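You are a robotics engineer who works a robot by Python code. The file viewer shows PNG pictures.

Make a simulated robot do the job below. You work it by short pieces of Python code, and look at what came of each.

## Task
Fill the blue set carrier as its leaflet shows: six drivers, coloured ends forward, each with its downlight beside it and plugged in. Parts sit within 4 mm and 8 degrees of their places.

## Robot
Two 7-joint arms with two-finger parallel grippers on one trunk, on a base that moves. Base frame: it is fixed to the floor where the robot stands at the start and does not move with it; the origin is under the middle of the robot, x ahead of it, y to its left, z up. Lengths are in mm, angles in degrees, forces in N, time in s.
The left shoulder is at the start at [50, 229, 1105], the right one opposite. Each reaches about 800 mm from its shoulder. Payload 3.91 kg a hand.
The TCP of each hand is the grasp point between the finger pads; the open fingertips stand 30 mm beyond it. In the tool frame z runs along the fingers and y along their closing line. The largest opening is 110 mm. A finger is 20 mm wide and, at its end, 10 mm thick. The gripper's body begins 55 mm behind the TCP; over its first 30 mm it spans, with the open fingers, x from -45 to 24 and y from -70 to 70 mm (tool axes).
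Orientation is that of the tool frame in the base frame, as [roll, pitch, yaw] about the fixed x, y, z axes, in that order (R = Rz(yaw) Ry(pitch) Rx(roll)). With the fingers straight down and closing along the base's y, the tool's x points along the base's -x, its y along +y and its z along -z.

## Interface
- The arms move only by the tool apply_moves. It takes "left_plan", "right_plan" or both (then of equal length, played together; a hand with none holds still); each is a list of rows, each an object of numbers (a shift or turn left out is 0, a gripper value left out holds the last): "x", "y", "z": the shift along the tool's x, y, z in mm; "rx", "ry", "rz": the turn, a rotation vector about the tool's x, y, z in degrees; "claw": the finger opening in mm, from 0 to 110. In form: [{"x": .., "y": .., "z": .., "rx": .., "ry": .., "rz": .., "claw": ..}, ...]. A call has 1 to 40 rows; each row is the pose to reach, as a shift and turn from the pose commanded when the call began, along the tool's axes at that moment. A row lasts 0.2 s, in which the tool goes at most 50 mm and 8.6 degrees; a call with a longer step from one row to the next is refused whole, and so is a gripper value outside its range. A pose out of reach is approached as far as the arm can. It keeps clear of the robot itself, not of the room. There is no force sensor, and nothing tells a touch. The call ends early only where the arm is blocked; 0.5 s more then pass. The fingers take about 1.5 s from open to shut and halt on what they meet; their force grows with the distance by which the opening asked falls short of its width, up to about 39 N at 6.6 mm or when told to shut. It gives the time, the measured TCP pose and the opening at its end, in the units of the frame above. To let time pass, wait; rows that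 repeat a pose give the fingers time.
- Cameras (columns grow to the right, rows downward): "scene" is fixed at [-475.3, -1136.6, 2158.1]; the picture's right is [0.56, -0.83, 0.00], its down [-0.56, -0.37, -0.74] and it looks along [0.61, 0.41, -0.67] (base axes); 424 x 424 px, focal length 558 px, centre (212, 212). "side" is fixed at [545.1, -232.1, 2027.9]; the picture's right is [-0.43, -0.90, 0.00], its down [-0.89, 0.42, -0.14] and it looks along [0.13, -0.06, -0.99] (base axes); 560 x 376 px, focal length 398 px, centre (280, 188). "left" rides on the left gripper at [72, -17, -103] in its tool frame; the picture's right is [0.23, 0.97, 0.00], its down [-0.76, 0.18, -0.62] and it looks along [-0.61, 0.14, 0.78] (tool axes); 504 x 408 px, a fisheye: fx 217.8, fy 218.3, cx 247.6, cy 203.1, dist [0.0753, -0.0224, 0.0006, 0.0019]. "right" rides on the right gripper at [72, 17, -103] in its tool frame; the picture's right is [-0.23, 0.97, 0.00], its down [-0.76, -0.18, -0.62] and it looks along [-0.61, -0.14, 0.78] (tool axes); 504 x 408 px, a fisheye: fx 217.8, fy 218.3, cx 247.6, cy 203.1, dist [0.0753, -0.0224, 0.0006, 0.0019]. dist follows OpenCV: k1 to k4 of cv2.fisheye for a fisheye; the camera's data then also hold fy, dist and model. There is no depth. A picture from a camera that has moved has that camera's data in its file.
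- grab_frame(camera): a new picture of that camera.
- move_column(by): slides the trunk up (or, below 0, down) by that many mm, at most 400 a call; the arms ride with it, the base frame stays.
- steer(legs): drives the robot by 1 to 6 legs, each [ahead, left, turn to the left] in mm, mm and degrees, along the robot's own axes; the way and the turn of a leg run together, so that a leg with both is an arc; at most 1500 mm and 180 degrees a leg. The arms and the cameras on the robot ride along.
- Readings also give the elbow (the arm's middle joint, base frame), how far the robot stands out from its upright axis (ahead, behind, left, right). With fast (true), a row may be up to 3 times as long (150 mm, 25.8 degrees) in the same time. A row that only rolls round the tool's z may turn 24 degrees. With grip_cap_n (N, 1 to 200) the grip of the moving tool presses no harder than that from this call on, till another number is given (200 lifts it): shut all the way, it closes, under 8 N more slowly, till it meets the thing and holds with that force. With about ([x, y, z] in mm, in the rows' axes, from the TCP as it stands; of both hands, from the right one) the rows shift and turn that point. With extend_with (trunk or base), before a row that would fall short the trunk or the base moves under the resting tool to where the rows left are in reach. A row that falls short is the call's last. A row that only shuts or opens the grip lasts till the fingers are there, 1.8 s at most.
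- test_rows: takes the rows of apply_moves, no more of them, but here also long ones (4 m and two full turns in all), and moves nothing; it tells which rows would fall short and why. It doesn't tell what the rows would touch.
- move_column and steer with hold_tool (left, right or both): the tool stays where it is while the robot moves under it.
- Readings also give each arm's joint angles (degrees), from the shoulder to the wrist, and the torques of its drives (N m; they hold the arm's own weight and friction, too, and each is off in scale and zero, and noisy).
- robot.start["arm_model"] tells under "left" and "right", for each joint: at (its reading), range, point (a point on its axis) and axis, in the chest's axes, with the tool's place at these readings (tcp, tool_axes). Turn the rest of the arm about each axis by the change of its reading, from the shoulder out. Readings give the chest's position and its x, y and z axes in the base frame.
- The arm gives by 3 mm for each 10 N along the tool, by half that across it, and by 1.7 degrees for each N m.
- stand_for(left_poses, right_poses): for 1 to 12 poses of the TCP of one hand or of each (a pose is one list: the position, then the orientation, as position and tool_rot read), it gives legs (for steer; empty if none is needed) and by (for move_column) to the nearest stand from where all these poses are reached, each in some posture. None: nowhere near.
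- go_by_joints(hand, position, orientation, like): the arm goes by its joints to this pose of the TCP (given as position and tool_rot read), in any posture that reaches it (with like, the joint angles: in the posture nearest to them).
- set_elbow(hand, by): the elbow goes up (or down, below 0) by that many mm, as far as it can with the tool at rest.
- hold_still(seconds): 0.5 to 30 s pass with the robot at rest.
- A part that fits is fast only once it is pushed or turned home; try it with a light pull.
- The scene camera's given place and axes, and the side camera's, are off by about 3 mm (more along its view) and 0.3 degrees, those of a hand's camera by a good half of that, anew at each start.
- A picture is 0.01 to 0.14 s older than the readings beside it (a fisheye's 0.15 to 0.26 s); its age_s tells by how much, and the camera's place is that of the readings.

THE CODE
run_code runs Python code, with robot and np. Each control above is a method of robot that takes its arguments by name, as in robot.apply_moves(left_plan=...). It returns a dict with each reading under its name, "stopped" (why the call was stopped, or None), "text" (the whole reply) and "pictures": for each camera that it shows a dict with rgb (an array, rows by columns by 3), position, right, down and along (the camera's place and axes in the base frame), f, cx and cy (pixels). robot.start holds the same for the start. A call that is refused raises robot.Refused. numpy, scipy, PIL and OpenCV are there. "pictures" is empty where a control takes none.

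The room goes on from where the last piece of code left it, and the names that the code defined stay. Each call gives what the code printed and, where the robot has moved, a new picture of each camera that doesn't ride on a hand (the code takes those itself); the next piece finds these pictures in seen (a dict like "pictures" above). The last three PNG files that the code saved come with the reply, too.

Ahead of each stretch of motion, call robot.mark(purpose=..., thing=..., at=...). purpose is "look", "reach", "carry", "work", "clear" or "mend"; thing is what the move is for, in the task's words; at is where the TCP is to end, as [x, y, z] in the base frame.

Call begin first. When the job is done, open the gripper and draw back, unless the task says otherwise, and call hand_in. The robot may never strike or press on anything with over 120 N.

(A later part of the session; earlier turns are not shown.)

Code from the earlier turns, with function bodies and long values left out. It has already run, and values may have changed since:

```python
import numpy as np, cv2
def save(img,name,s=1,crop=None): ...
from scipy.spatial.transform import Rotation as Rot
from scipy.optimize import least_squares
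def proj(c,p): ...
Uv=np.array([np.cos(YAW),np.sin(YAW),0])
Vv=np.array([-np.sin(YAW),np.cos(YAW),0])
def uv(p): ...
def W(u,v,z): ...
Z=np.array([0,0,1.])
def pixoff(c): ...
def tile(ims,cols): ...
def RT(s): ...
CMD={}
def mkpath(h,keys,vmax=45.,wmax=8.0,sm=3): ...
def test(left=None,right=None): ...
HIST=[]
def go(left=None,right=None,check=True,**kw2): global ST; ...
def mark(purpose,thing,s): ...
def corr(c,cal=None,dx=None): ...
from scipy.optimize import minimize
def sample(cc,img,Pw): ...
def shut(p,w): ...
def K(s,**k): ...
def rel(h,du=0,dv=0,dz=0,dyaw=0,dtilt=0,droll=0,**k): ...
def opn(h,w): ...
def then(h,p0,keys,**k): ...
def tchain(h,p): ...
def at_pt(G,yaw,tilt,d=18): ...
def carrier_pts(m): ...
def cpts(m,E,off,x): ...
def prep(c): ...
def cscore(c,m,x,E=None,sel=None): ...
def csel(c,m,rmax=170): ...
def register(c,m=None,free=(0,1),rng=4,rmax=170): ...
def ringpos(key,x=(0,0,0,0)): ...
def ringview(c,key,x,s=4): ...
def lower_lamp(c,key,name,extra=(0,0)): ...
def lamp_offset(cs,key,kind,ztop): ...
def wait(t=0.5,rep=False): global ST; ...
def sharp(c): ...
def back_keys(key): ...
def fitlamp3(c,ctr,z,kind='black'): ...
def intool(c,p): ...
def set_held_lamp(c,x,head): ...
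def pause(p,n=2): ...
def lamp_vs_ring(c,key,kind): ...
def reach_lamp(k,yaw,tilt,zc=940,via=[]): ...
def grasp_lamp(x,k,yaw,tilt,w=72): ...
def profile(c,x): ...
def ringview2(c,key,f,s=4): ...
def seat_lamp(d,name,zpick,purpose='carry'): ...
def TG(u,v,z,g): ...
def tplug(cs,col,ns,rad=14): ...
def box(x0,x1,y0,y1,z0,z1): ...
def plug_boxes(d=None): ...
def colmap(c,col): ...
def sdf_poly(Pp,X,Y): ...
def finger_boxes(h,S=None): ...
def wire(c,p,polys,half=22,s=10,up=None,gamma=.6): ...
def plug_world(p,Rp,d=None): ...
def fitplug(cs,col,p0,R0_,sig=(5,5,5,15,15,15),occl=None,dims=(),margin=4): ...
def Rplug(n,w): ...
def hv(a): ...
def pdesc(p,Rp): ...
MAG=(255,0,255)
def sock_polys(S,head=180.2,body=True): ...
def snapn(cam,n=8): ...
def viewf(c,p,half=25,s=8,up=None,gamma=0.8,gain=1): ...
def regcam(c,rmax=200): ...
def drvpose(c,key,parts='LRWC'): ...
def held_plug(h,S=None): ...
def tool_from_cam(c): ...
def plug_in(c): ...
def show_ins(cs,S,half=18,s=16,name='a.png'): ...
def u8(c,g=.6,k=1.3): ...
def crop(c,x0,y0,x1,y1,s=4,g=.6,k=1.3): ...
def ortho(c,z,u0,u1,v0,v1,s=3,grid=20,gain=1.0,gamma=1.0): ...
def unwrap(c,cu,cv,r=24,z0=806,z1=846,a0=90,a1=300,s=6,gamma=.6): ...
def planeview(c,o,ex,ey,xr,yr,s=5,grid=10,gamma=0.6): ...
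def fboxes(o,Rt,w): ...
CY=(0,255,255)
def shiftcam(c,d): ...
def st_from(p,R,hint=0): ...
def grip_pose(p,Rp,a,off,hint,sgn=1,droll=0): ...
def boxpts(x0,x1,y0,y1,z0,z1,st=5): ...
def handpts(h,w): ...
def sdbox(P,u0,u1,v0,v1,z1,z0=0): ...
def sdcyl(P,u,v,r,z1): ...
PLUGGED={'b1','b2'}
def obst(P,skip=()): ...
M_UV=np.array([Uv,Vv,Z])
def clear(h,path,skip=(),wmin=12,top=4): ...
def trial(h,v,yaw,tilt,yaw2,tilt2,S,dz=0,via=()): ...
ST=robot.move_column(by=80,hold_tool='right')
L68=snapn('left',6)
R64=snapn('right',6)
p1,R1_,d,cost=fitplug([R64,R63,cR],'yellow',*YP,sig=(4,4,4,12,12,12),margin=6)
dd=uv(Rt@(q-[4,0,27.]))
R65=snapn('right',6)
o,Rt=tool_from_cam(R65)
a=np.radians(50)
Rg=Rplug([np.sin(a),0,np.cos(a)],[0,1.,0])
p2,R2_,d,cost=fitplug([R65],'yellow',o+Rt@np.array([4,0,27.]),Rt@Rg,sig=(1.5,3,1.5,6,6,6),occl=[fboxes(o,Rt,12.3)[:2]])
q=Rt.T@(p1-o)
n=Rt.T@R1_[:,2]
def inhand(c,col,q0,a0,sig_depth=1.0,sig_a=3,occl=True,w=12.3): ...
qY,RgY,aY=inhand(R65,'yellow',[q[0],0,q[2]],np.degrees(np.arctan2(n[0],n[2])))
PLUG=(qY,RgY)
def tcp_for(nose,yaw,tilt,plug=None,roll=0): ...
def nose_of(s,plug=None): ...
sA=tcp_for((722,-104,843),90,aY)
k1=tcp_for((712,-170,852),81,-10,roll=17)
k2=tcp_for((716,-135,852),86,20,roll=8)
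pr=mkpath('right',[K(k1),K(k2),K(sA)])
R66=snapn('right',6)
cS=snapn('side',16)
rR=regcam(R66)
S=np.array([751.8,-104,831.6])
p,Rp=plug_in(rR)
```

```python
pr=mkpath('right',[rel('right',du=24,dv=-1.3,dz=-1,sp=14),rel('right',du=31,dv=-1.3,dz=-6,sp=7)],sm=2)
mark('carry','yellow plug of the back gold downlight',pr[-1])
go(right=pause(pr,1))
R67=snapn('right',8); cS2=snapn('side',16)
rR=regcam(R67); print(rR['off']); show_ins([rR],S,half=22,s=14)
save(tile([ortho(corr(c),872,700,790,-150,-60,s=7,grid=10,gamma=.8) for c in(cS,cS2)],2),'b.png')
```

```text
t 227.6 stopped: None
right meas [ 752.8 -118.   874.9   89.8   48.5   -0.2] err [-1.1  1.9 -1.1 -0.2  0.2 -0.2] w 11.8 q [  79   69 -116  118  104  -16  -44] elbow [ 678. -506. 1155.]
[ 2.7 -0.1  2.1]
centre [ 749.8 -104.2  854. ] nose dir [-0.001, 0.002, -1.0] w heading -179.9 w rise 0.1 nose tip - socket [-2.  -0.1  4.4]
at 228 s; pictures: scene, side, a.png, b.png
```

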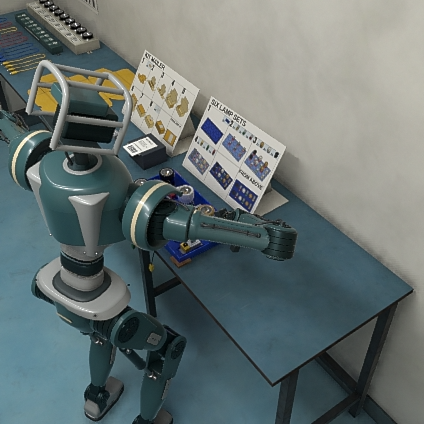

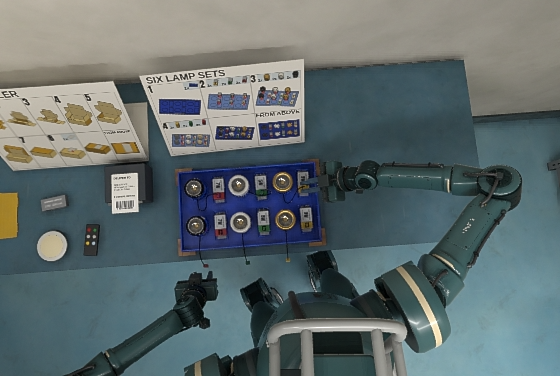

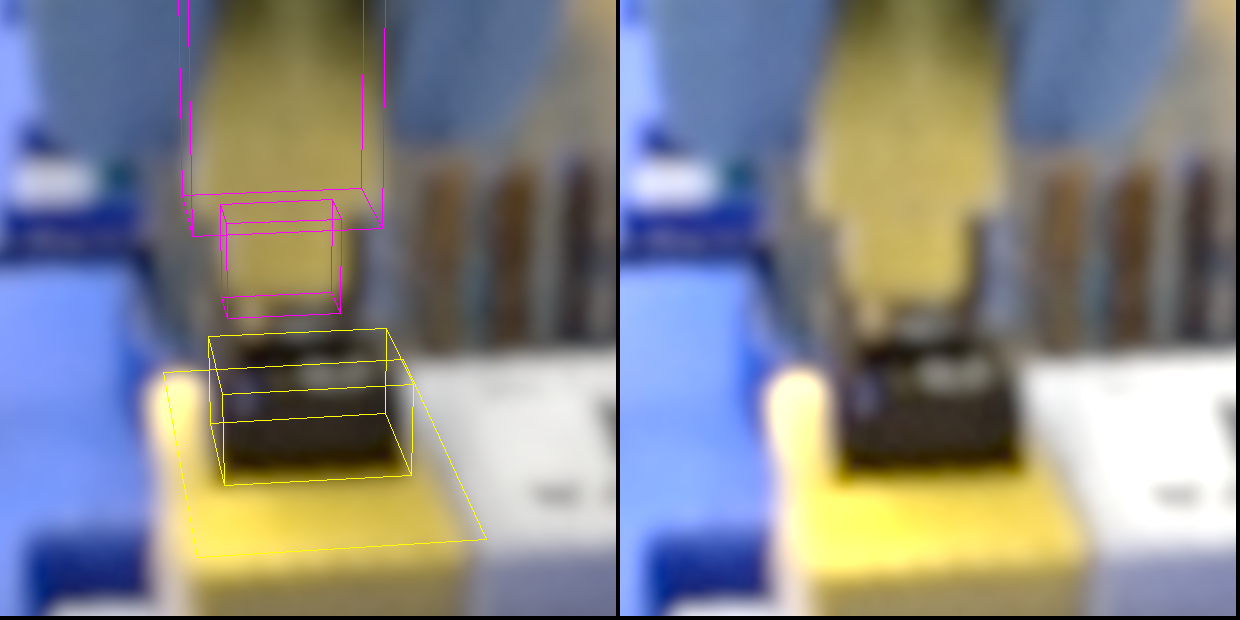

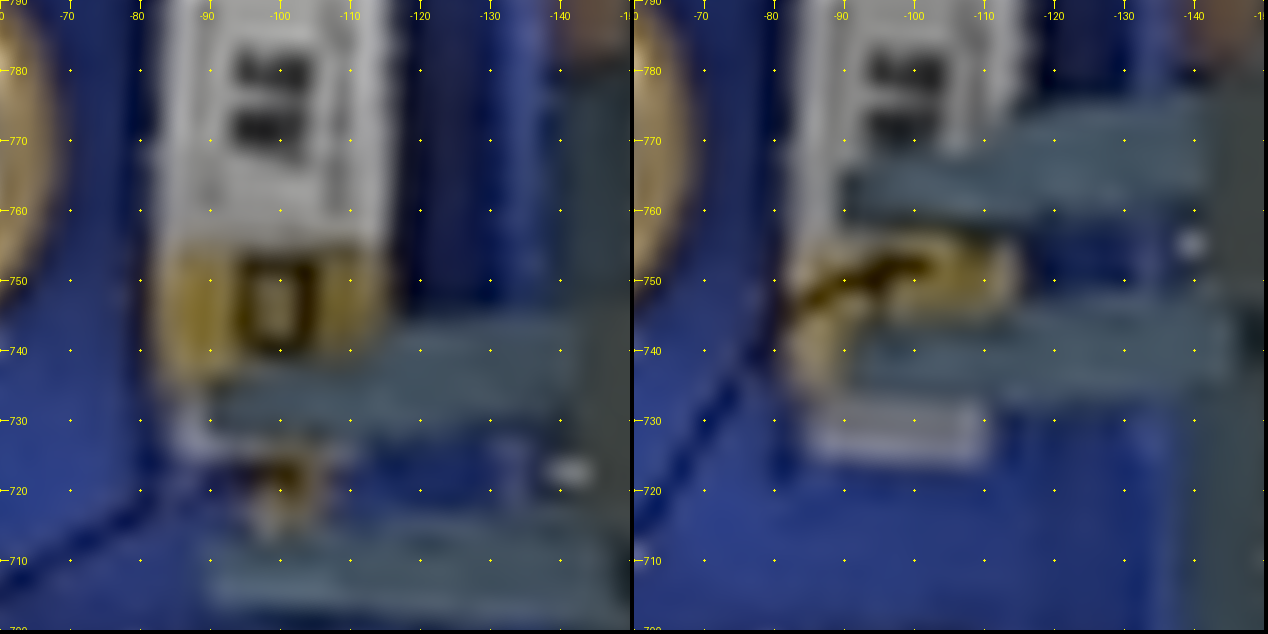

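```python
def track(c1,c2,pts,d0):
    def f(d): 
        a=sample(corr(c1),c1['rgb'].astype(np.float32).mean(2),pts); b=sample(corr(c2),c2['rgb'].astype(np.float32).mean(2),pts+W(d[0],d[1],d0[2]))
        return (a-a.mean())/a.std()-(b-b.mean())/b.std()
    r=least_squares(f,d0[:2],diff_step=None,jac='3-point',x_scale=1,method='trf') if False else minimize(lambda d:(f(d)**2).mean(),d0[:2],method='Nelder-Mead',options=dict(initial_simplex=np.array(d0[:2])+np.array([[0,0],[1,0],[0,1.]])))
    return r.x,r.fun
g=np.array([W(u,v,935) for u in np.arange(680,770,1.) for v in np.arange(-215,-142,1.)])
print(track(cS,cS2,g,np.array([31,-1.3,-6.5])))
yl=lambda c:(c['rgb'][...,0]+c['rgb'][...,1]-2*c['rgb'][...,2]).astype(np.float32)
vs=np.arange(-115,-88,1.)
print(np.round([sample(corr(cS),yl(cS),np.array([W(u,v,868) for u in np.arange(716,726,.5)])).mean() for v in vs]))
print(np.round([sample(corr(cS),cS['rgb'].mean(2).astype(np.float32),np.array([W(u,v,829) for u in np.arange(747,758,.5)])).mean() for v in vs])); print(vs)
```

```text
(array([32.4,  0.3]), np.float64(0.0676591768860817))
[-94. -92. -89. -83. -75. -64. -50. -35. -18.  -2.  12.  24.  31.  34.  33.  27.  17.   5.  -9. -23. -37. -49. -60. -69. -76. -81. -85.]
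[67. 65. 63. 61. 58. 52. 43. 35. 30. 32. 38. 45. 49. 50. 48. 44. 41. 42. 49. 59. 68. 74. 76. 77. 79. 81. 83.]
[-115. -114. -113. -112. -111. -110. -109. -108. -107. -106. -105. -104. -103. -102. -101. -100.  -99.  -98.  -97.  -96.  -95.  -94.  -93.  -92.  -91.  -90.
  -89.]
at 228 s; pictures: none, as the robot has not moved
```

```python
pr=mkpath('right',[rel('right',du=1.0,dv=-1.3,dz=-3,sp=3),rel('right',du=1.0,dv=-1.3,dz=-16,sp=3.5)],sm=2)
mark('work','yellow plug of the back gold downlight',pr[-1])
go(right=pause(pr,1)); print(ST['right_joint torques'],HIST[-2]['right_joint torques'])
R68=snapn('right',8)
rR=regcam(R68); print(rR['off']); show_ins([rR],S,half=22,s=14)
```

```text
t 229.1 stopped: None
right meas [ 753.  -118.5  864.4   90.1   48.9   -0. ] err [-1.9  2.7  4.4  0.1  0.6 -0. ] w 11.8 q [  75   68 -114  116  108  -15  -49] elbow [ 678. -508. 1148.]
[6.36, 1.73, 2.11, -0.42, -0.32, -0.27, 0.08] [8.69, 0.88, 5.11, 1.85, 0.03, 0.54, 0.09]
[0.8 3.  0.2]
centre [ 751.9 -108.6  844.5] nose dir [0.003, 0.011, -1.0] w heading -179.9 w rise -0.1 nose tip - socket [ 0.1 -4.4 -5.1]
at 229 s; pictures: scene, side, a.png
```

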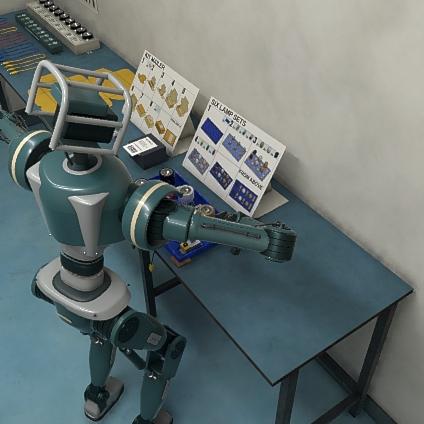

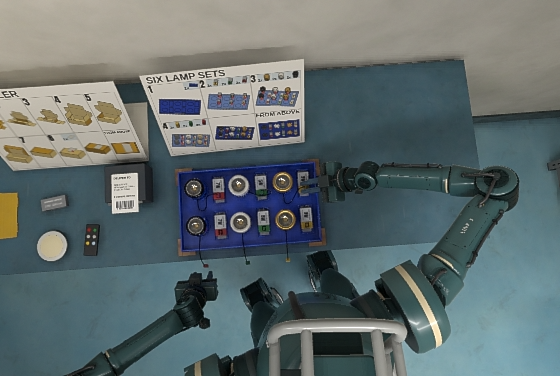

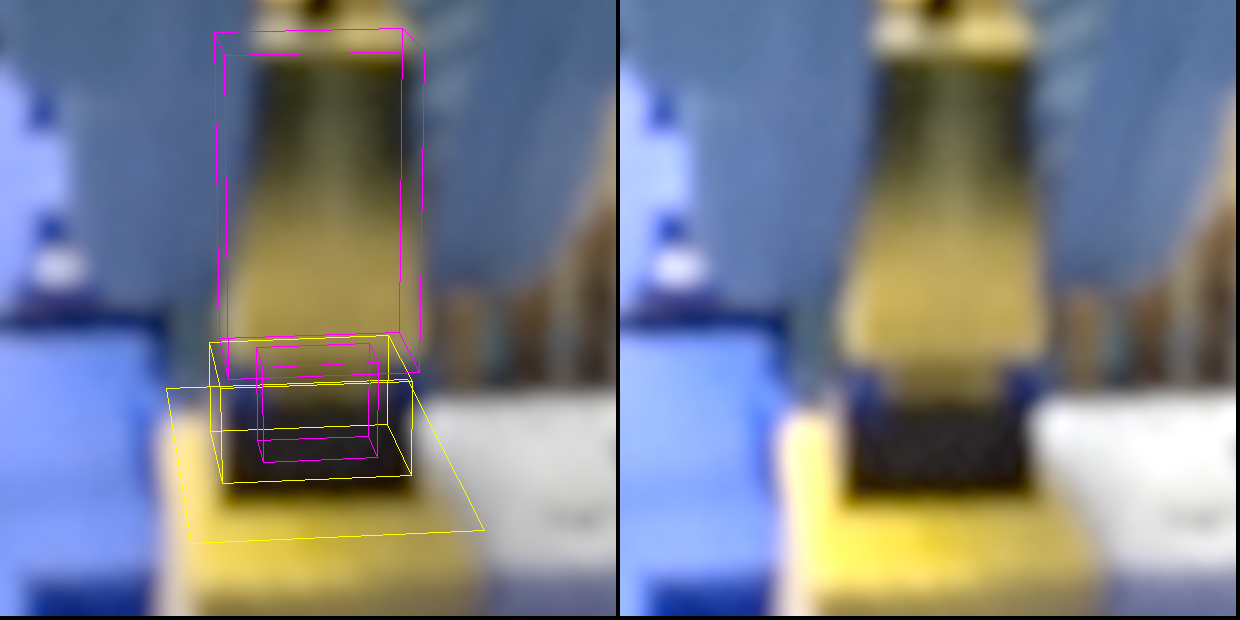

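```python
pr=mkpath('right',[rel('right',dz=-9.5,dv=1.0,du=-0.5,sp=3.5)],sm=2)
mark('work','yellow plug of the back gold downlight',pr[-1])
go(right=pause(pr,1)); print(ST['right_joint torques'])
R69=snapn('right',8)
save(tile([crop(R68,210,110,300,200,7),crop(R69,210,110,300,200,7)],2),'a.png')
```

```text
t 230.2 stopped: None
right meas [ 753.5 -121.3  863.3   90.5   49.6    0.6] err [-0.8 -1.1 12.8  0.5  1.3  0.6] w 11.8 q [  74   68 -113  116  109  -15  -52] elbow [ 678. -504. 1145.]
[-0.77, 1.62, -3.31, -4.16, -0.79, -1.55, -0.05]
at 230 s; pictures: scene, side, a.png
```

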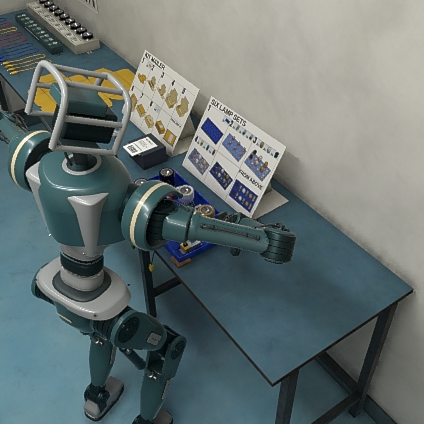

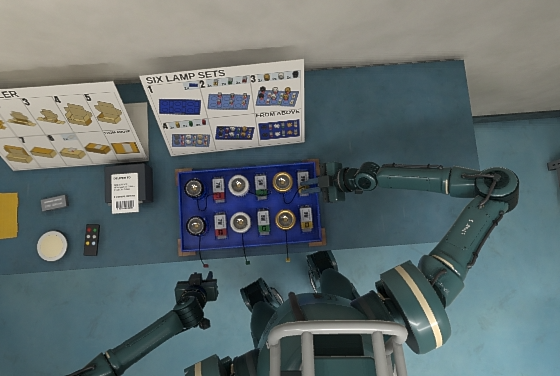

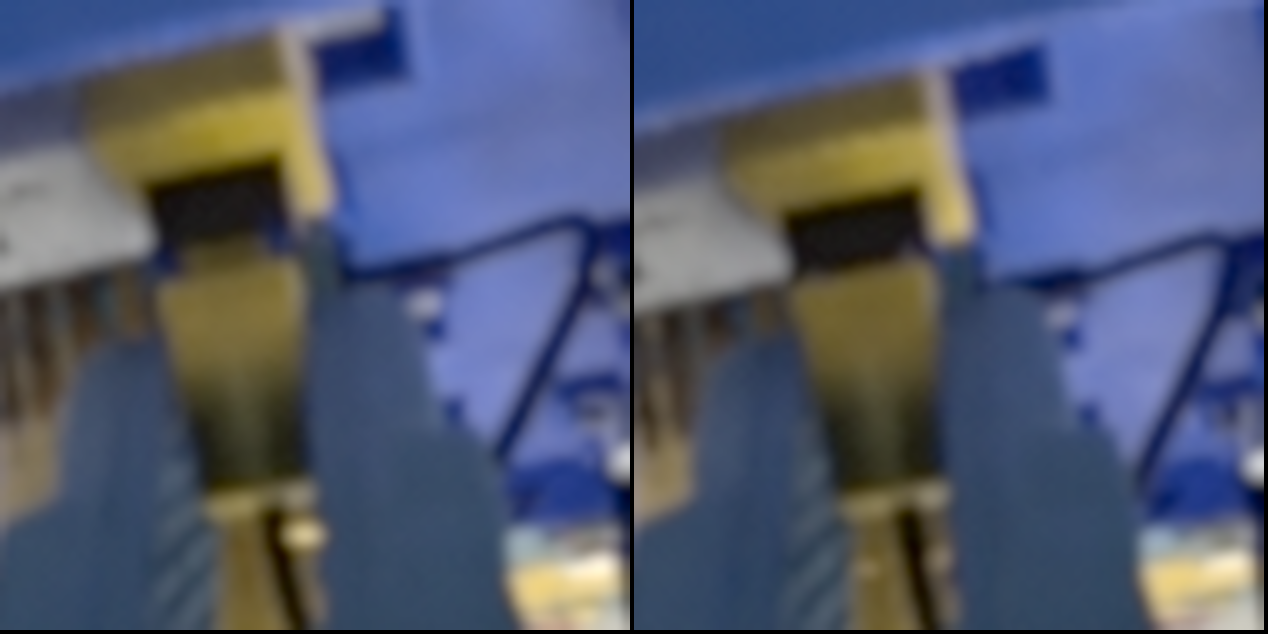

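```python
pr=mkpath('right',[K(CMD['right'],z=866.3,sp=9)],sm=2)
mark('work','yellow plug of the back gold downlight',pr[-1])
go(right=pause(pr,1)); print(ST['right_joint torques'])
R70=snapn('right',8); PLUGGED.add('b3')
save(tile([crop(R69,200,90,320,200,5),crop(R70,200,90,320,200,5)],2),'a.png')
cS=snapn('side',16); cE=snapn('scene',8)
for col,nl,ns in(('red',(248,131),(205,265)),('green',(114,109),(247,262)),('yellow',(28,101),(288,259))):
    try: print(col,tplug([L68,cS],col,[nl,ns],rad=14))
    except Exception as e: print(col,e)
save(tile([viewf(L68,W(539,v,731),35,7,Z) for v in(223,89,-39)]+[viewf(cS,W(539,v,731),35,7,Uv) for v in(223,89,-39)],3),'b.png')
```

```text
t 231.1 stopped: None
right meas [ 754.3 -119.   865.6   89.9   48.4   -0.1] err [-0.1  1.1 -0.7 -0.1  0.1 -0.1] w 11.8 q [  76   68 -115  116  105  -16  -46] elbow [ 679. -506. 1150.]
[8.65, 1.88, 5.08, 1.96, 0.18, 0.44, -0.01]
red (array([nan, nan, nan]), [array([nan, nan]), array([nan, nan])])
green (array([nan, nan, nan]), [array([nan, nan]), array([nan, nan])])
yellow (array([537.9, -39.2, 727. ]), [array([-0.5, -0.5]), array([-0.2, -0.2])])
at 231 s; pictures: scene, side, a.png, b.png
```

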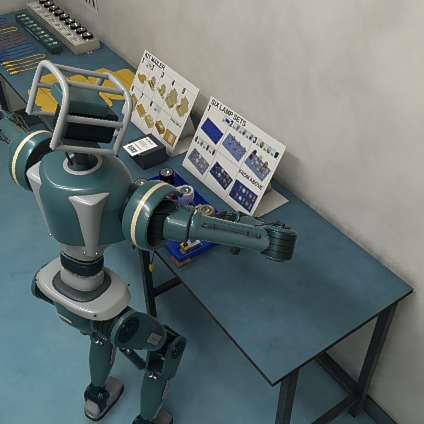

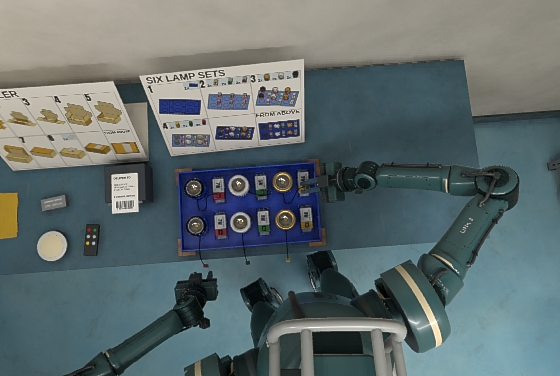

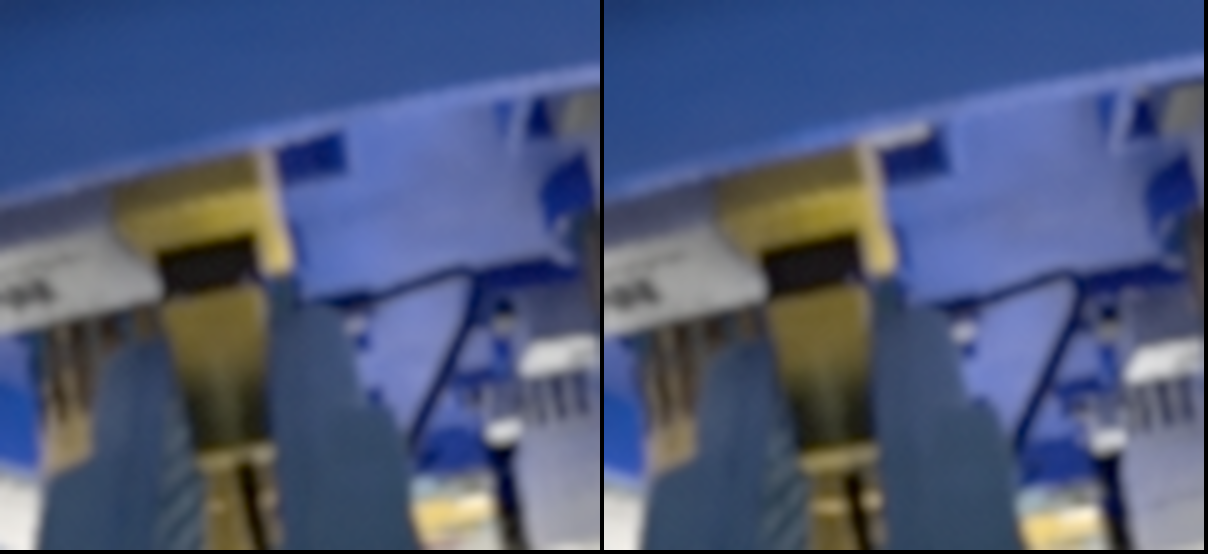

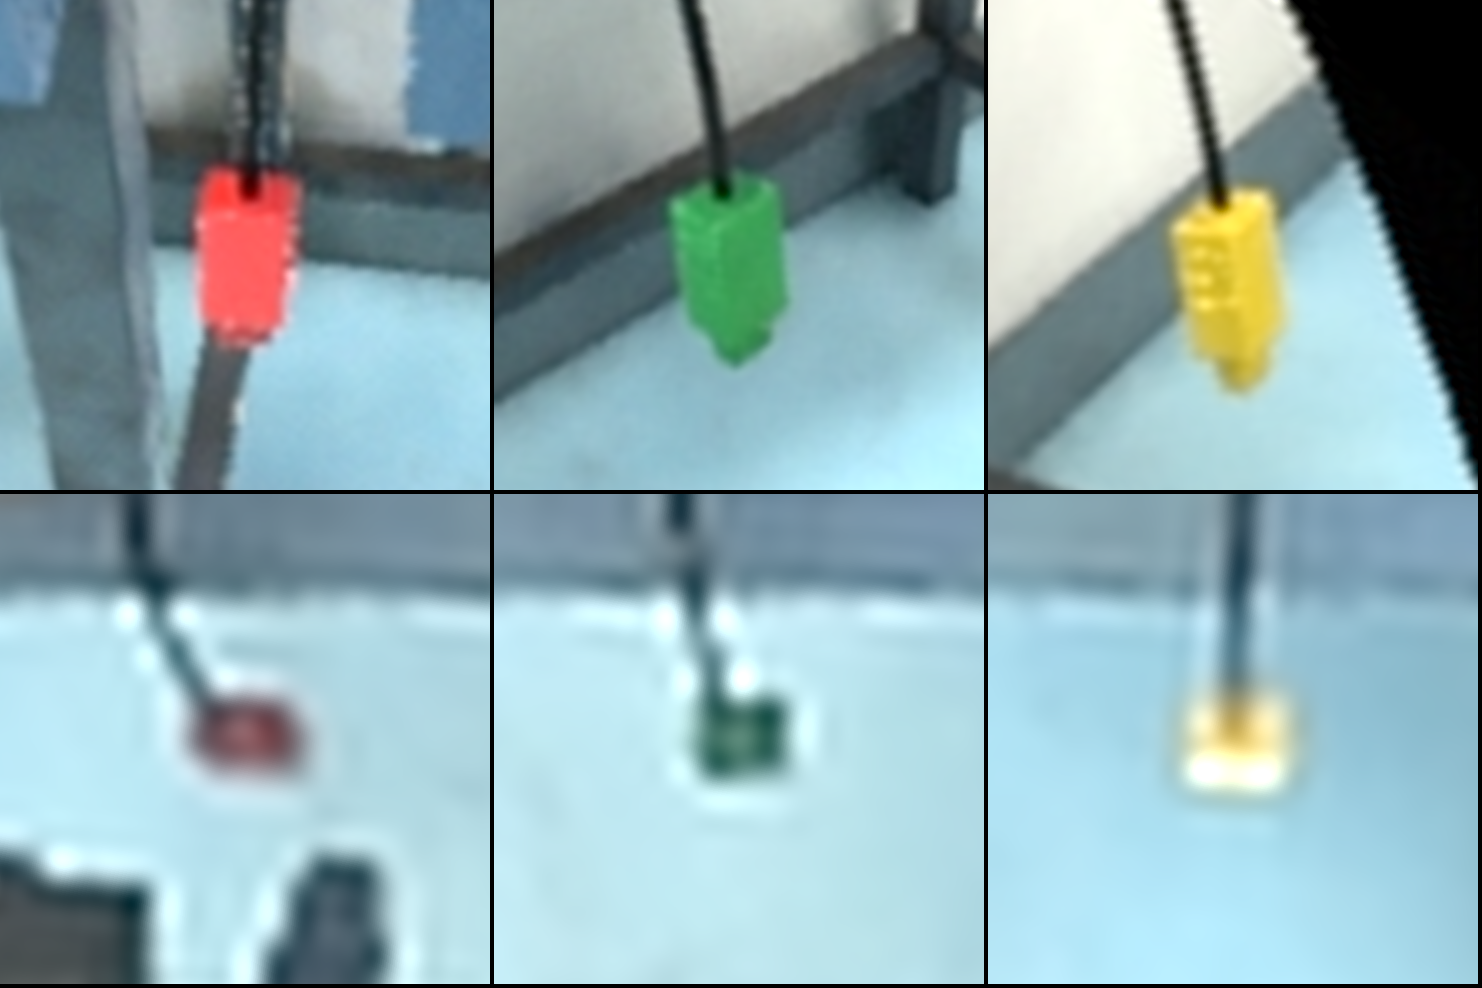

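```python
FP={}; ims=[]
for col,v in(('red',223),('green',89),('yellow',-39)):
    p1,R1_,d,cost=fitplug([L68,cS],col,W(539,v,729),Rplug(-Z-.12*Uv,Vv),sig=(4,4,4,10,10,10),margin=5); FP[col]=(p1,R1_); print(col,pdesc(p1,R1_),round(cost))
    ims.append([wire(c,p1,[(B,MAG) for B in plug_world(p1,R1_)],half=28,s=8,up=Z if c is L68 else Uv) for c in (L68,cS)])
save(tile([i[0] for i in ims]+[i[1] for i in ims],3),'b.png')
o,Rt=tool_from_cam(L68); print(Rt.T@(FP['red'][0]-o), np.round(Rt.T@FP['red'][1],2))
```

```text
red centre [559.9 225.5 708.6] nose dir [-0.713, -0.047, -0.699] w heading 84.7 w rise -9.1 2470
green centre [539.2  90.4 729.2] nose dir [-0.028, -0.098, -0.995] w heading 79.3 w rise -5.8 637
yellow centre [539.7 -39.9 725.3] nose dir [-0.051, -0.182, -0.982] w heading 96.5 w rise -10.1 43
[-12.2   3.8 118.8] [[-0.  -0.4  0.9]
 [ 1.  -0.2 -0.1]
 [ 0.2  0.9  0.4]]
at 231 s; pictures: b.png
```

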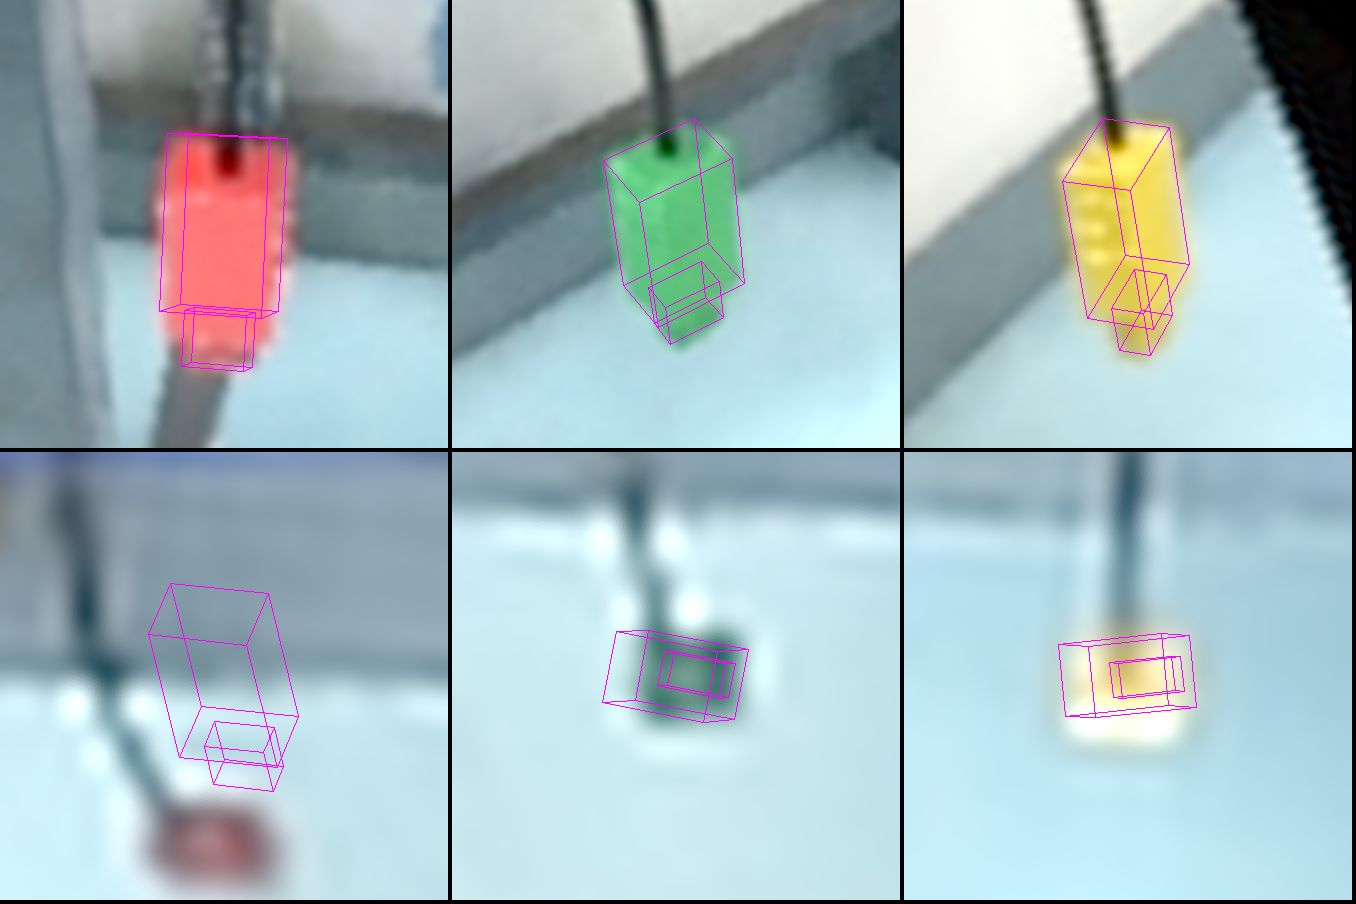

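```python
def fithang(cs,col,pt,cS,sig_ray=.7,p0=None):
    os_=np.array(corr(cS)['position']); r=W(*pt)-os_; r/=np.linalg.norm(r)
    p0=W(*pt) if p0 is None else p0; R0_=Rplug(-Z-.12*Uv,Vv); data=[]
    for c in cs:
        cc=corr(c); px=proj(cc,np.vstack(plug_world(p0,R0_)))+pixoff(c)
        x0,y0=np.maximum(np.floor(px.min(0)-8),0).astype(int); x1,y1=np.ceil(px.max(0)+8).astype(int); Y,X=np.mgrid[y0:y1,x0:x1]; M=colmap(c,col)[y0:y1,x0:x1]
        ins=np.minimum(*[sdf_poly(proj(cc,B)+pixoff(c),X,Y) for B in plug_world(p0,R0_)]); hi=np.percentile(M[ins<0],60); lo=np.median(M[ins>4])
        data.append((cc,X,Y,np.clip((M-lo)/(hi-lo)*1.6-.3,0,1)))
    def un(x): return p0+W(*x[:3]),Rot.from_rotvec(W(*x[3:6]),degrees=True).as_matrix()@R0_
    def res(x,soft):
        p,Rp=un(x); out=[]
        for cc,X,Y,M in data:
            s_=np.minimum(*[sdf_poly(proj(cc,B)+pixoff(cc),X,Y) for B in plug_world(p,Rp)]); out.append((1/(1+np.exp(np.clip(s_/soft,-30,30)))-M).ravel()/.8)
        e=p+3*Rp[:,2]-W(*pt); e=e-r*(e@r)
        return np.concatenate(out+[e/sig_ray*2,x[3:]/[1.5,4,5]])
    x=np.zeros(6)
    for soft in(1.2,.45): x=least_squares(res,x,args=(soft,),jac='3-point').x
    return un(x)
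PT0={'red':(539.3,223,731),'green':(538.9,88.4,731),'yellow':(538.6,-39.7,731)}
ims=[]
for col in PT0:
    p1,R1_=fithang([L68],col,PT0[col],cS); FP[col]=(p1,R1_); print(col,pdesc(p1,R1_))
    ims.append([wire(c,p1,[(B,MAG) for B in plug_world(p1,R1_)],half=28,s=8,up=Z if c is L68 else Uv) for c in (L68,cS)])
save(tile([i[0] for i in ims]+[i[1] for i in ims],3),'b.png')
o,Rt=tool_from_cam(L68); print(Rt.T@(FP['red'][0]-o), np.round(Rt.T@FP['red'][1],2))
```

```text
red centre [539.5 223.  730.4] nose dir [-0.107, 0.018, -0.994] w heading 89.5 w rise 1.0
green centre [539.6  89.6 728.5] nose dir [-0.072, -0.042, -0.997] w heading 92.1 w rise -2.2
yellow centre [539.2 -39.5 726. ] nose dir [-0.125, -0.018, -0.992] w heading 92.9 w rise -0.7
[-0.6  1.3 91.3] [[-0.  -0.9  0.4]
 [ 1.  -0.   0. ]
 [-0.   0.4  0.9]]
at 231 s; pictures: b.png
```

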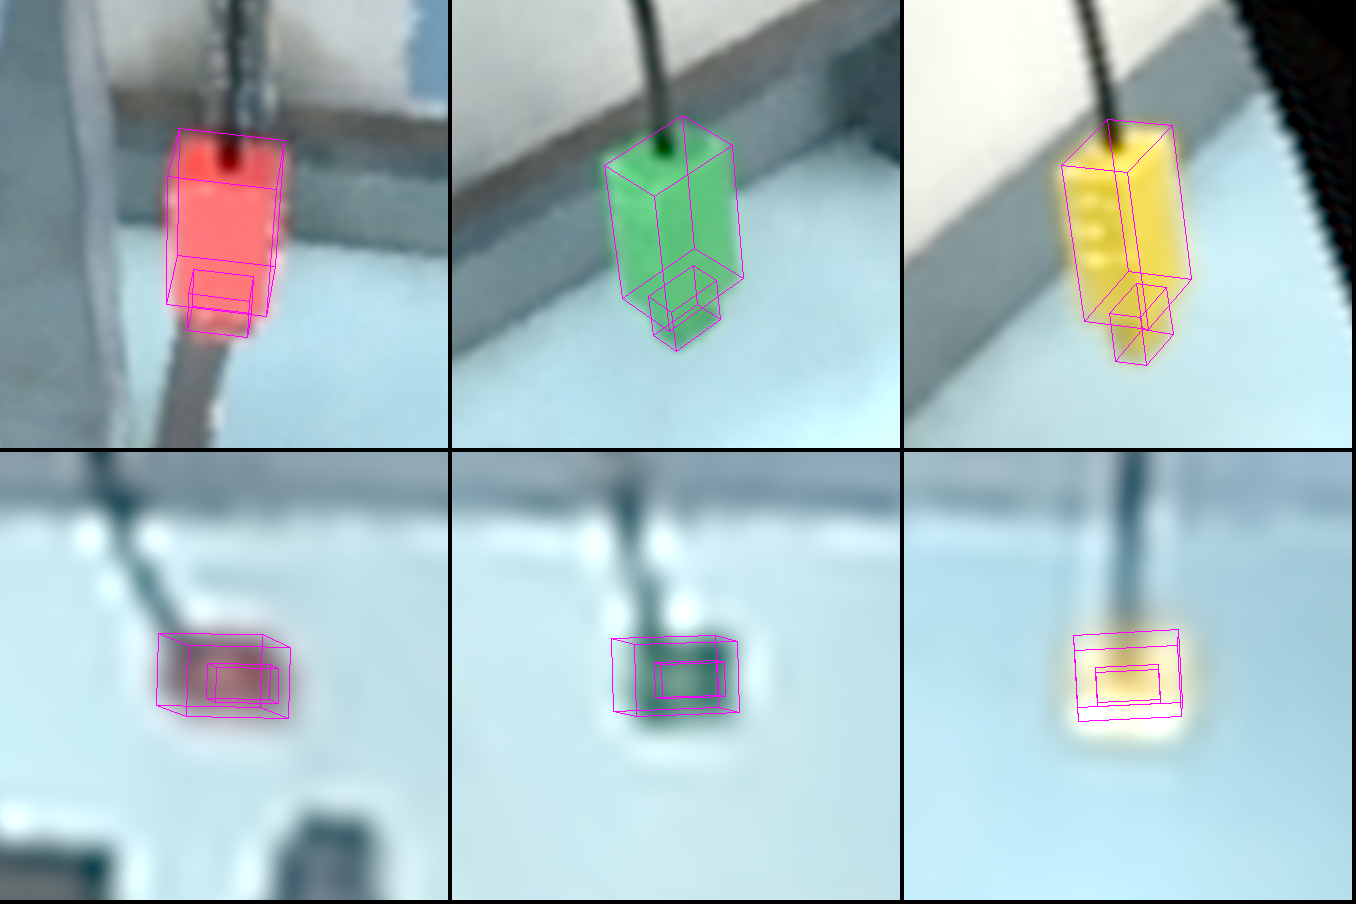

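```python
save(tile([planeview(L68,W(0,v,0),Uv,Z,(500,660),(700,860),s=4,grid=10,gamma=.7) for v in(89.6,-39.5)],2),'a.png')
for a in (22,26):
    ar=np.radians(a); pg=(np.array([1.,0,28.]),Rplug([np.sin(ar),0,np.cos(ar)],[0,1.,0]))
    s=tcp_for((639.4,154.9,824.6),90,a,pg); print(a,np.round(s,1),clear('left',np.r_[s,26],skip=('sockf1',)),clear('left',np.r_[s,12])[:1])
```

```text
22 [639 145 868  90  22   0] [(('fingers', 'drvf1'), (11.8, 0)), (('fingers', 'lampf2'), (12.5, 0)), (('fingers', 'wallF'), (21.5, 0)), (('fingers', 'lampf1'), (25.3, 0))] [(('fingers', 'sockf1'), (5.6, 0))]
26 [639 143 868  90  26   0] [(('fingers', 'lampf2'), (9.8, 0)), (('fingers', 'drvf1'), (12.1, 0)), (('fingers', 'wallF'), (21.6, 0)), (('fingers', 'lampf1'), (25.7, 0))] [(('fingers', 'sockf1'), (5.7, 0))]
at 231 s; pictures: a.png
```

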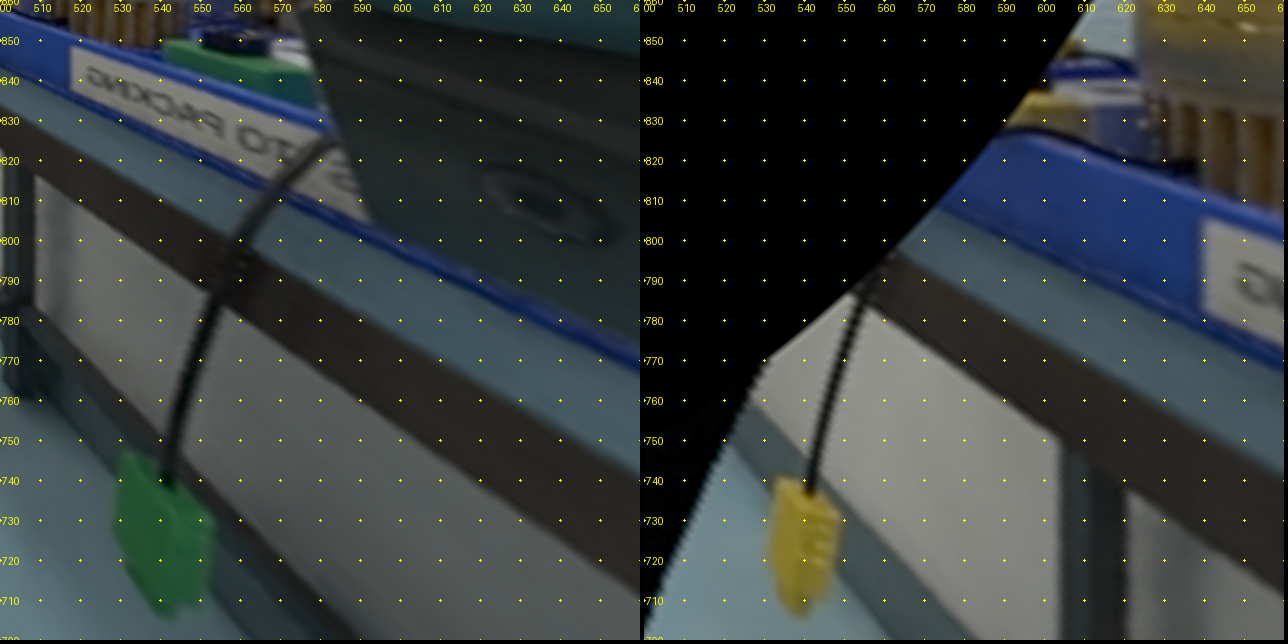

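```python
def pose_for(p,yaw,tilt,off):
    s=np.r_[0,0,0,yaw,tilt,0.]; s[:3]=M_UV@(p-RT(s)@np.array(off,float)); return s
o,Rt=tool_from_cam(L68); bias=CMD['left'][:3]-M_UV@o; print('bias',bias)
gL=pose_for(FP['red'][0],0,16,(1,0,28)); gL[:3]+=bias*.5
gL0=pose_for(FP['red'][0],0,16,(1,0,28+22)); gL0[:3]+=bias*.5
gR=pose_for(FP['yellow'][0],180,-16,(-1,0,28)); gR0=pose_for(FP['yellow'][0],180,-16,(-1,0,28+45))
print(gL,gL0,gR,gR0)
p=mkpath('right',[K(CMD['right'],z=863.3,n=1)],sm=1); p=shut(p,28)
pr=then('right',p,[dict(v=-152,z=895,sp=22),dict(u=700,v=-170,z=940,yaw=110,tilt=25),dict(u=585,v=-80,z=925,yaw=155,tilt=-5,claw=34),K(gR0,claw=34)])
print(len(pr),clear('right',pr[3:],top=5))
eR=at_pt((642,-104,852),270,-22,30)
print(tchain('right',then('right',pr,[K(gR),dict(u=gR[0]+12,z=850),dict(u=590,v=-70,z=895,yaw=220,tilt=-18),K(eR)])))
pl=mkpath('left',[K(gL0,claw=30,sp=15)]); print(len(pl),clear('left',pl)); test(left=pl,right=pr)
```

```text
bias [ 0.7  1.2 -0.4]
[533.1 223.6 757.4   0.   16.    0. ] [527.  223.6 778.5   0.   16.    0. ] [532.5 -39.5 753.2 180.  -16.    0. ] [520.1 -39.5 796.5 180.  -16.    0. ]
21 [(('fingers', 'sockb3'), (6.3, 0)), (('fingers', 'table'), (6.7, 15)), (('fingers', 'wallF'), (18.7, 14)), (('fingers', 'drvb3'), (25.9, 0)), (('fingers', 'wallR'), (29.7, 0))]
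right hand would fall short: row 32, 33 (row 32: joint 4 at its end (1 is at the shoulder); short by 6.0 mm and 4.0 degrees; another posture of the arm reaches the last pose; with extend_with the robot looks for a place from which
5 [(('fingers', 'table'), (21.3, 4)), (('box', 'wallF'), (40.0, 4)), (('box', 'table'), (44.0, 4)), (('rail', 'table'), (46.7, 4))]
test 21 rows: every row is in reach
at 231 s; pictures: scene, side
```

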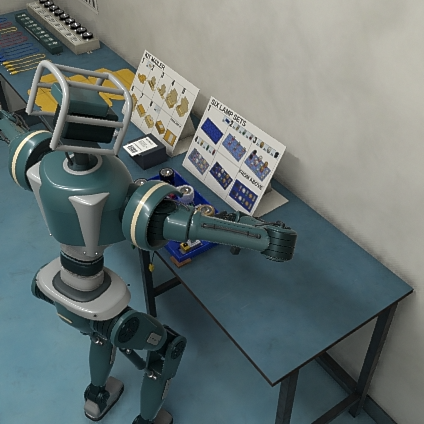

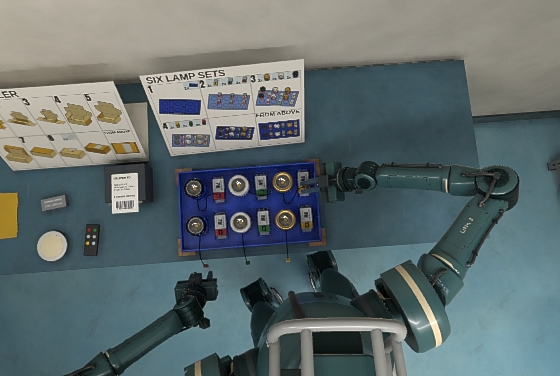

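```python
gR=pose_for(FP['yellow'][0],180,-13,(-1,0,28)); gR0=pose_for(FP['yellow'][0],180,-13,(-1,0,28+40))
pr=then('right',p,[dict(v=-152,z=895,sp=22),dict(u=690,v=-165,z=940,yaw=110,tilt=25),dict(u=545,v=-70,z=915,yaw=158,tilt=-3,claw=34),dict(u=522,v=-42,z=850,yaw=176,tilt=-11),K(gR0,claw=34)])
print(len(pr),clear('right',pr[5:],top=5),clear('right',np.r_[gR,26]))
eR=at_pt((642,-104,852),270,-19,30)
rest=then('right',pr,[K(gR),dict(u=gR[0]+10,z=840,tilt=-10),dict(u=590,v=-60,z=885,yaw=215,tilt=-8),K(eR)])
print(tchain('right',rest))
if test(left=pl,right=pr):
    mark('clear','yellow plug of the back gold downlight',pr[4])
    go(right=pr[:2])
    mark('reach','red plug of the front black downlight',pl[-1])
    go(left=pl,right=pause(pr[2:],1))
    L69=snapn('left',6); R71=snapn('right',6); cS=snapn('side',8)
    save(tile([u8(L69),u8(R71)],2),'a.png')
    p1,R1_=fithang([L68,L69],'red',PT0['red'],cS,p0=FP['red'][0]); print(pdesc(p1,R1_)); FP['red']=(p1,R1_)
    p2,R2_=fithang([L68,L69,R71],'yellow',PT0['yellow'],cS,p0=FP['yellow'][0]); print(pdesc(p2,R2_))
    save(tile([wire(c,pp,[(B,MAG) for B in plug_world(pp,RR)],half=28,s=8,up=Z) for c,pp,RR in ((L69,p1,R1_),(R71,p2,R2_),(L69,p2,R2_))],3),'b.png')
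```

```text
21 [(('fingers', 'table'), (21.0, 14)), (('fingers', 'sockb3'), (37.4, 0)), (('cam', 'lampf3'), (40.4, 15)), (('fingers', 'lampf3'), (42.2, 7)), (('fingers', 'wallF'), (46.1, 12))] [(('fingers', 'table'), (21.1, 0)), (('rail', 'table'), (21.2, 0)), (('cam', 'lampf3'), (22.5, 0)), (('cam', 'wallF'), (25.1, 0))]
every row is in reach
test 21 rows: every row is in reach
t 231.8 stopped: None
right meas [ 753.  -118.3  864.2   89.9   48.4   -0.1] err [-1.4  1.9  0.9 -0.1  0.1 -0.1] w 27.9 q [  76   68 -114  116  105  -15  -47] elbow [ 677. -506. 1147.]
t 236.1 stopped: None
left meas [526.5 222.4 778.5  -0.1  16.   -0.1] err [-0.5 -1.2 -0.  -0.1 -0.  -0.1] w 30.6 q [  70   61 -122  128 -151   54 -110] elbow [ 337.  437. 1122.]
right meas [524.6 -39.6 793.5 179.9 -12.9   0.3] err [-0.3 -0.1  1.  -0.1  0.1  0.3] w 33.3 q [  80   -4 -132  123   52  -76  -18] elbow [ 723. -145. 1122.]
centre [539.5 223.3 730. ] nose dir [-0.082, 0.018, -0.996] w heading 92.4 w rise 1.3
centre [540.  -40.3 726.2] nose dir [-0.122, 0.026, -0.992] w heading 92.6 w rise 1.8
at 236 s; pictures: scene, side, a.png, b.png
```

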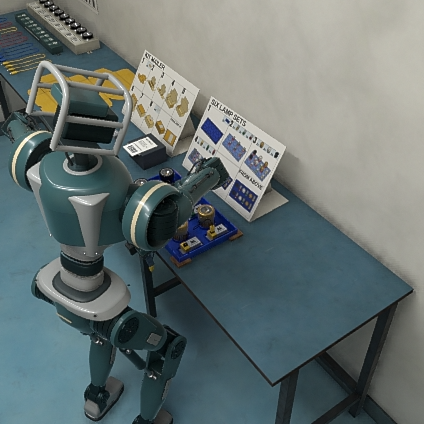

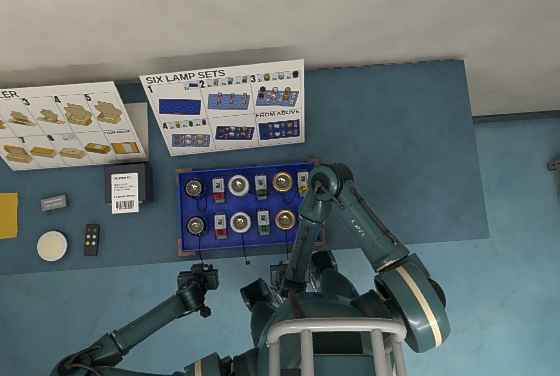

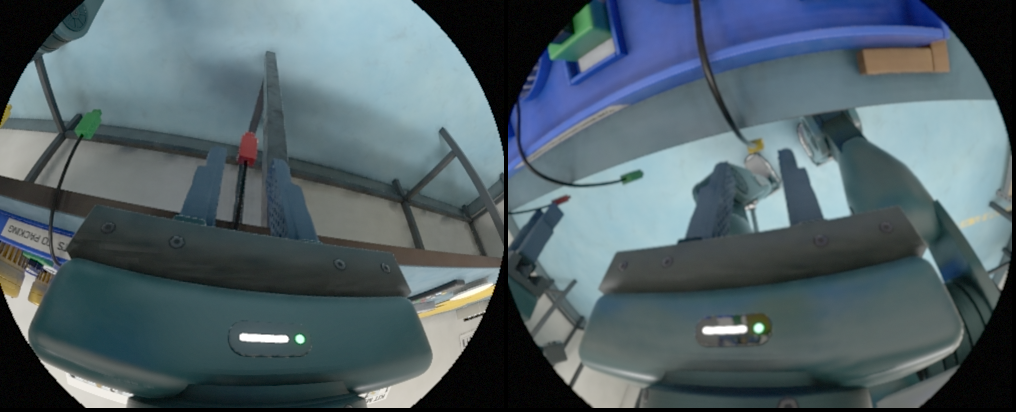

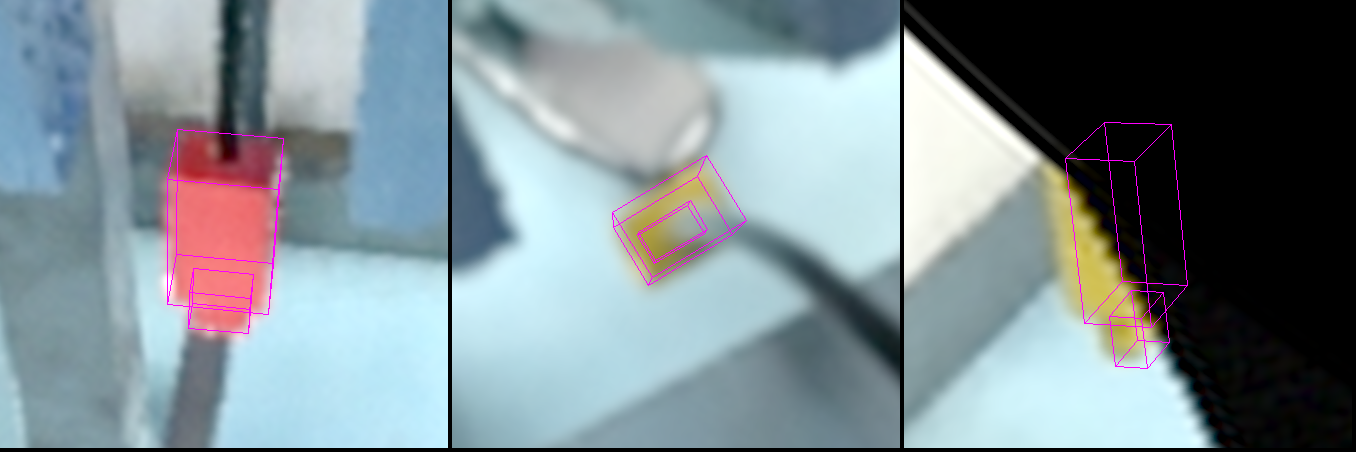

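```python
p2,R2_=fithang([L68,R71],'yellow',PT0['yellow'],cS,p0=FP['yellow'][0]); FP['yellow']=(p2,R2_); print(pdesc(p2,R2_))
p3,R3_=fithang([L68,L69,R71],'green',PT0['green'],cS,p0=FP['green'][0]); FP['green']=(p3,R3_); print(pdesc(p3,R3_))
o,Rt=tool_from_cam(L69); qL=Rt.T@(p1-o); dL=uv(Rt@(qL-[1,0,28.])); print(qL,dL)
o,Rt=tool_from_cam(R71); qR=Rt.T@(p2-o); dR=uv(Rt@(qR-[-1,0.8,28.])); print(qR,dR)
pl=mkpath('left',[rel('left',*dL,claw=24,sp=8)],sm=2); pr=mkpath('right',[rel('right',*dR,claw=24,sp=14)],sm=2); print(len(pl),len(pr))
n=max(len(pl),len(pr)); pl=pause(pl,n+1-len(pl)); pr=pause(pr,n+1-len(pr))
mark('reach','red and yellow plugs of the front downlights',pl[-1])
go(left=shut(pl,0),right=shut(pr,0))
L70=snapn('left',8); R72=snapn('right',8)
PG={}; ims=[]
for h,c,col in(('left',L70,'red'),('right',R72,'yellow')):
    o,Rt=tool_from_cam(c); q=Rt.T@(FP[col][0]-o); n=Rt.T@FP[col][1][:,2]; a=np.degrees(np.arctan2(n[0],n[2]))
    q2,Rg,a2=inhand(c,col,[q[0],0,q[2]],a); print(h,q,a,'->',q2,a2); PG[h]=(q2,Rg)
    ims+=[wire(c,o+Rt@q2,[(B,MAG) for B in plug_world(o+Rt@q2,Rt@Rg)]+[(B,CY) for B in fboxes(o,Rt,12.3)[::2]],half=25,s=9,up=-Rt[:,2]),viewf(c,o+Rt@q2,25,9,-Rt[:,2])]
save(tile(ims,2),'b.png')
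```

```text
centre [539.5 -40.3 725.5] nose dir [-0.143, 0.019, -0.99] w heading 97.7 w rise 2.2
centre [540.9  89.2 728.3] nose dir [-0.114, -0.023, -0.993] w heading 95.5 w rise -0.7
[ 0.8 -0.2 50.8] [  6.5  -0.2 -21.8]
[-1.2  0.4 70.8] [  9.4   0.6 -41.8]
4 5
t 238.1 stopped: None
left meas [533.7 223.5 755.8  -0.   16.   -0.2] err [ 0.2  0.1 -0.9 -0.  -0.  -0.2] w 11.6 q [  67   58 -122  123 -153   52 -108] elbow [ 352.  429. 1108.]
right meas [534.6 -38.4 750.1 179.8 -12.9   0.2] err [ 0.3  0.4 -0.7 -0.2  0.1  0.2] w 11.8 q [  73   -2 -134  116   46  -74  -22] elbow [ 723. -158. 1087.]
left [ 1.7  0.2 27.4] 20.67612771994007 -> [ 2.1 -0.9 27.7] 19.960814578242385
right [-0.6  0.8 26.2] -21.1338929849704 -> [-1.   3.9 26. ] -21.983541103693188
at 238 s; pictures: scene, side, b.png
```

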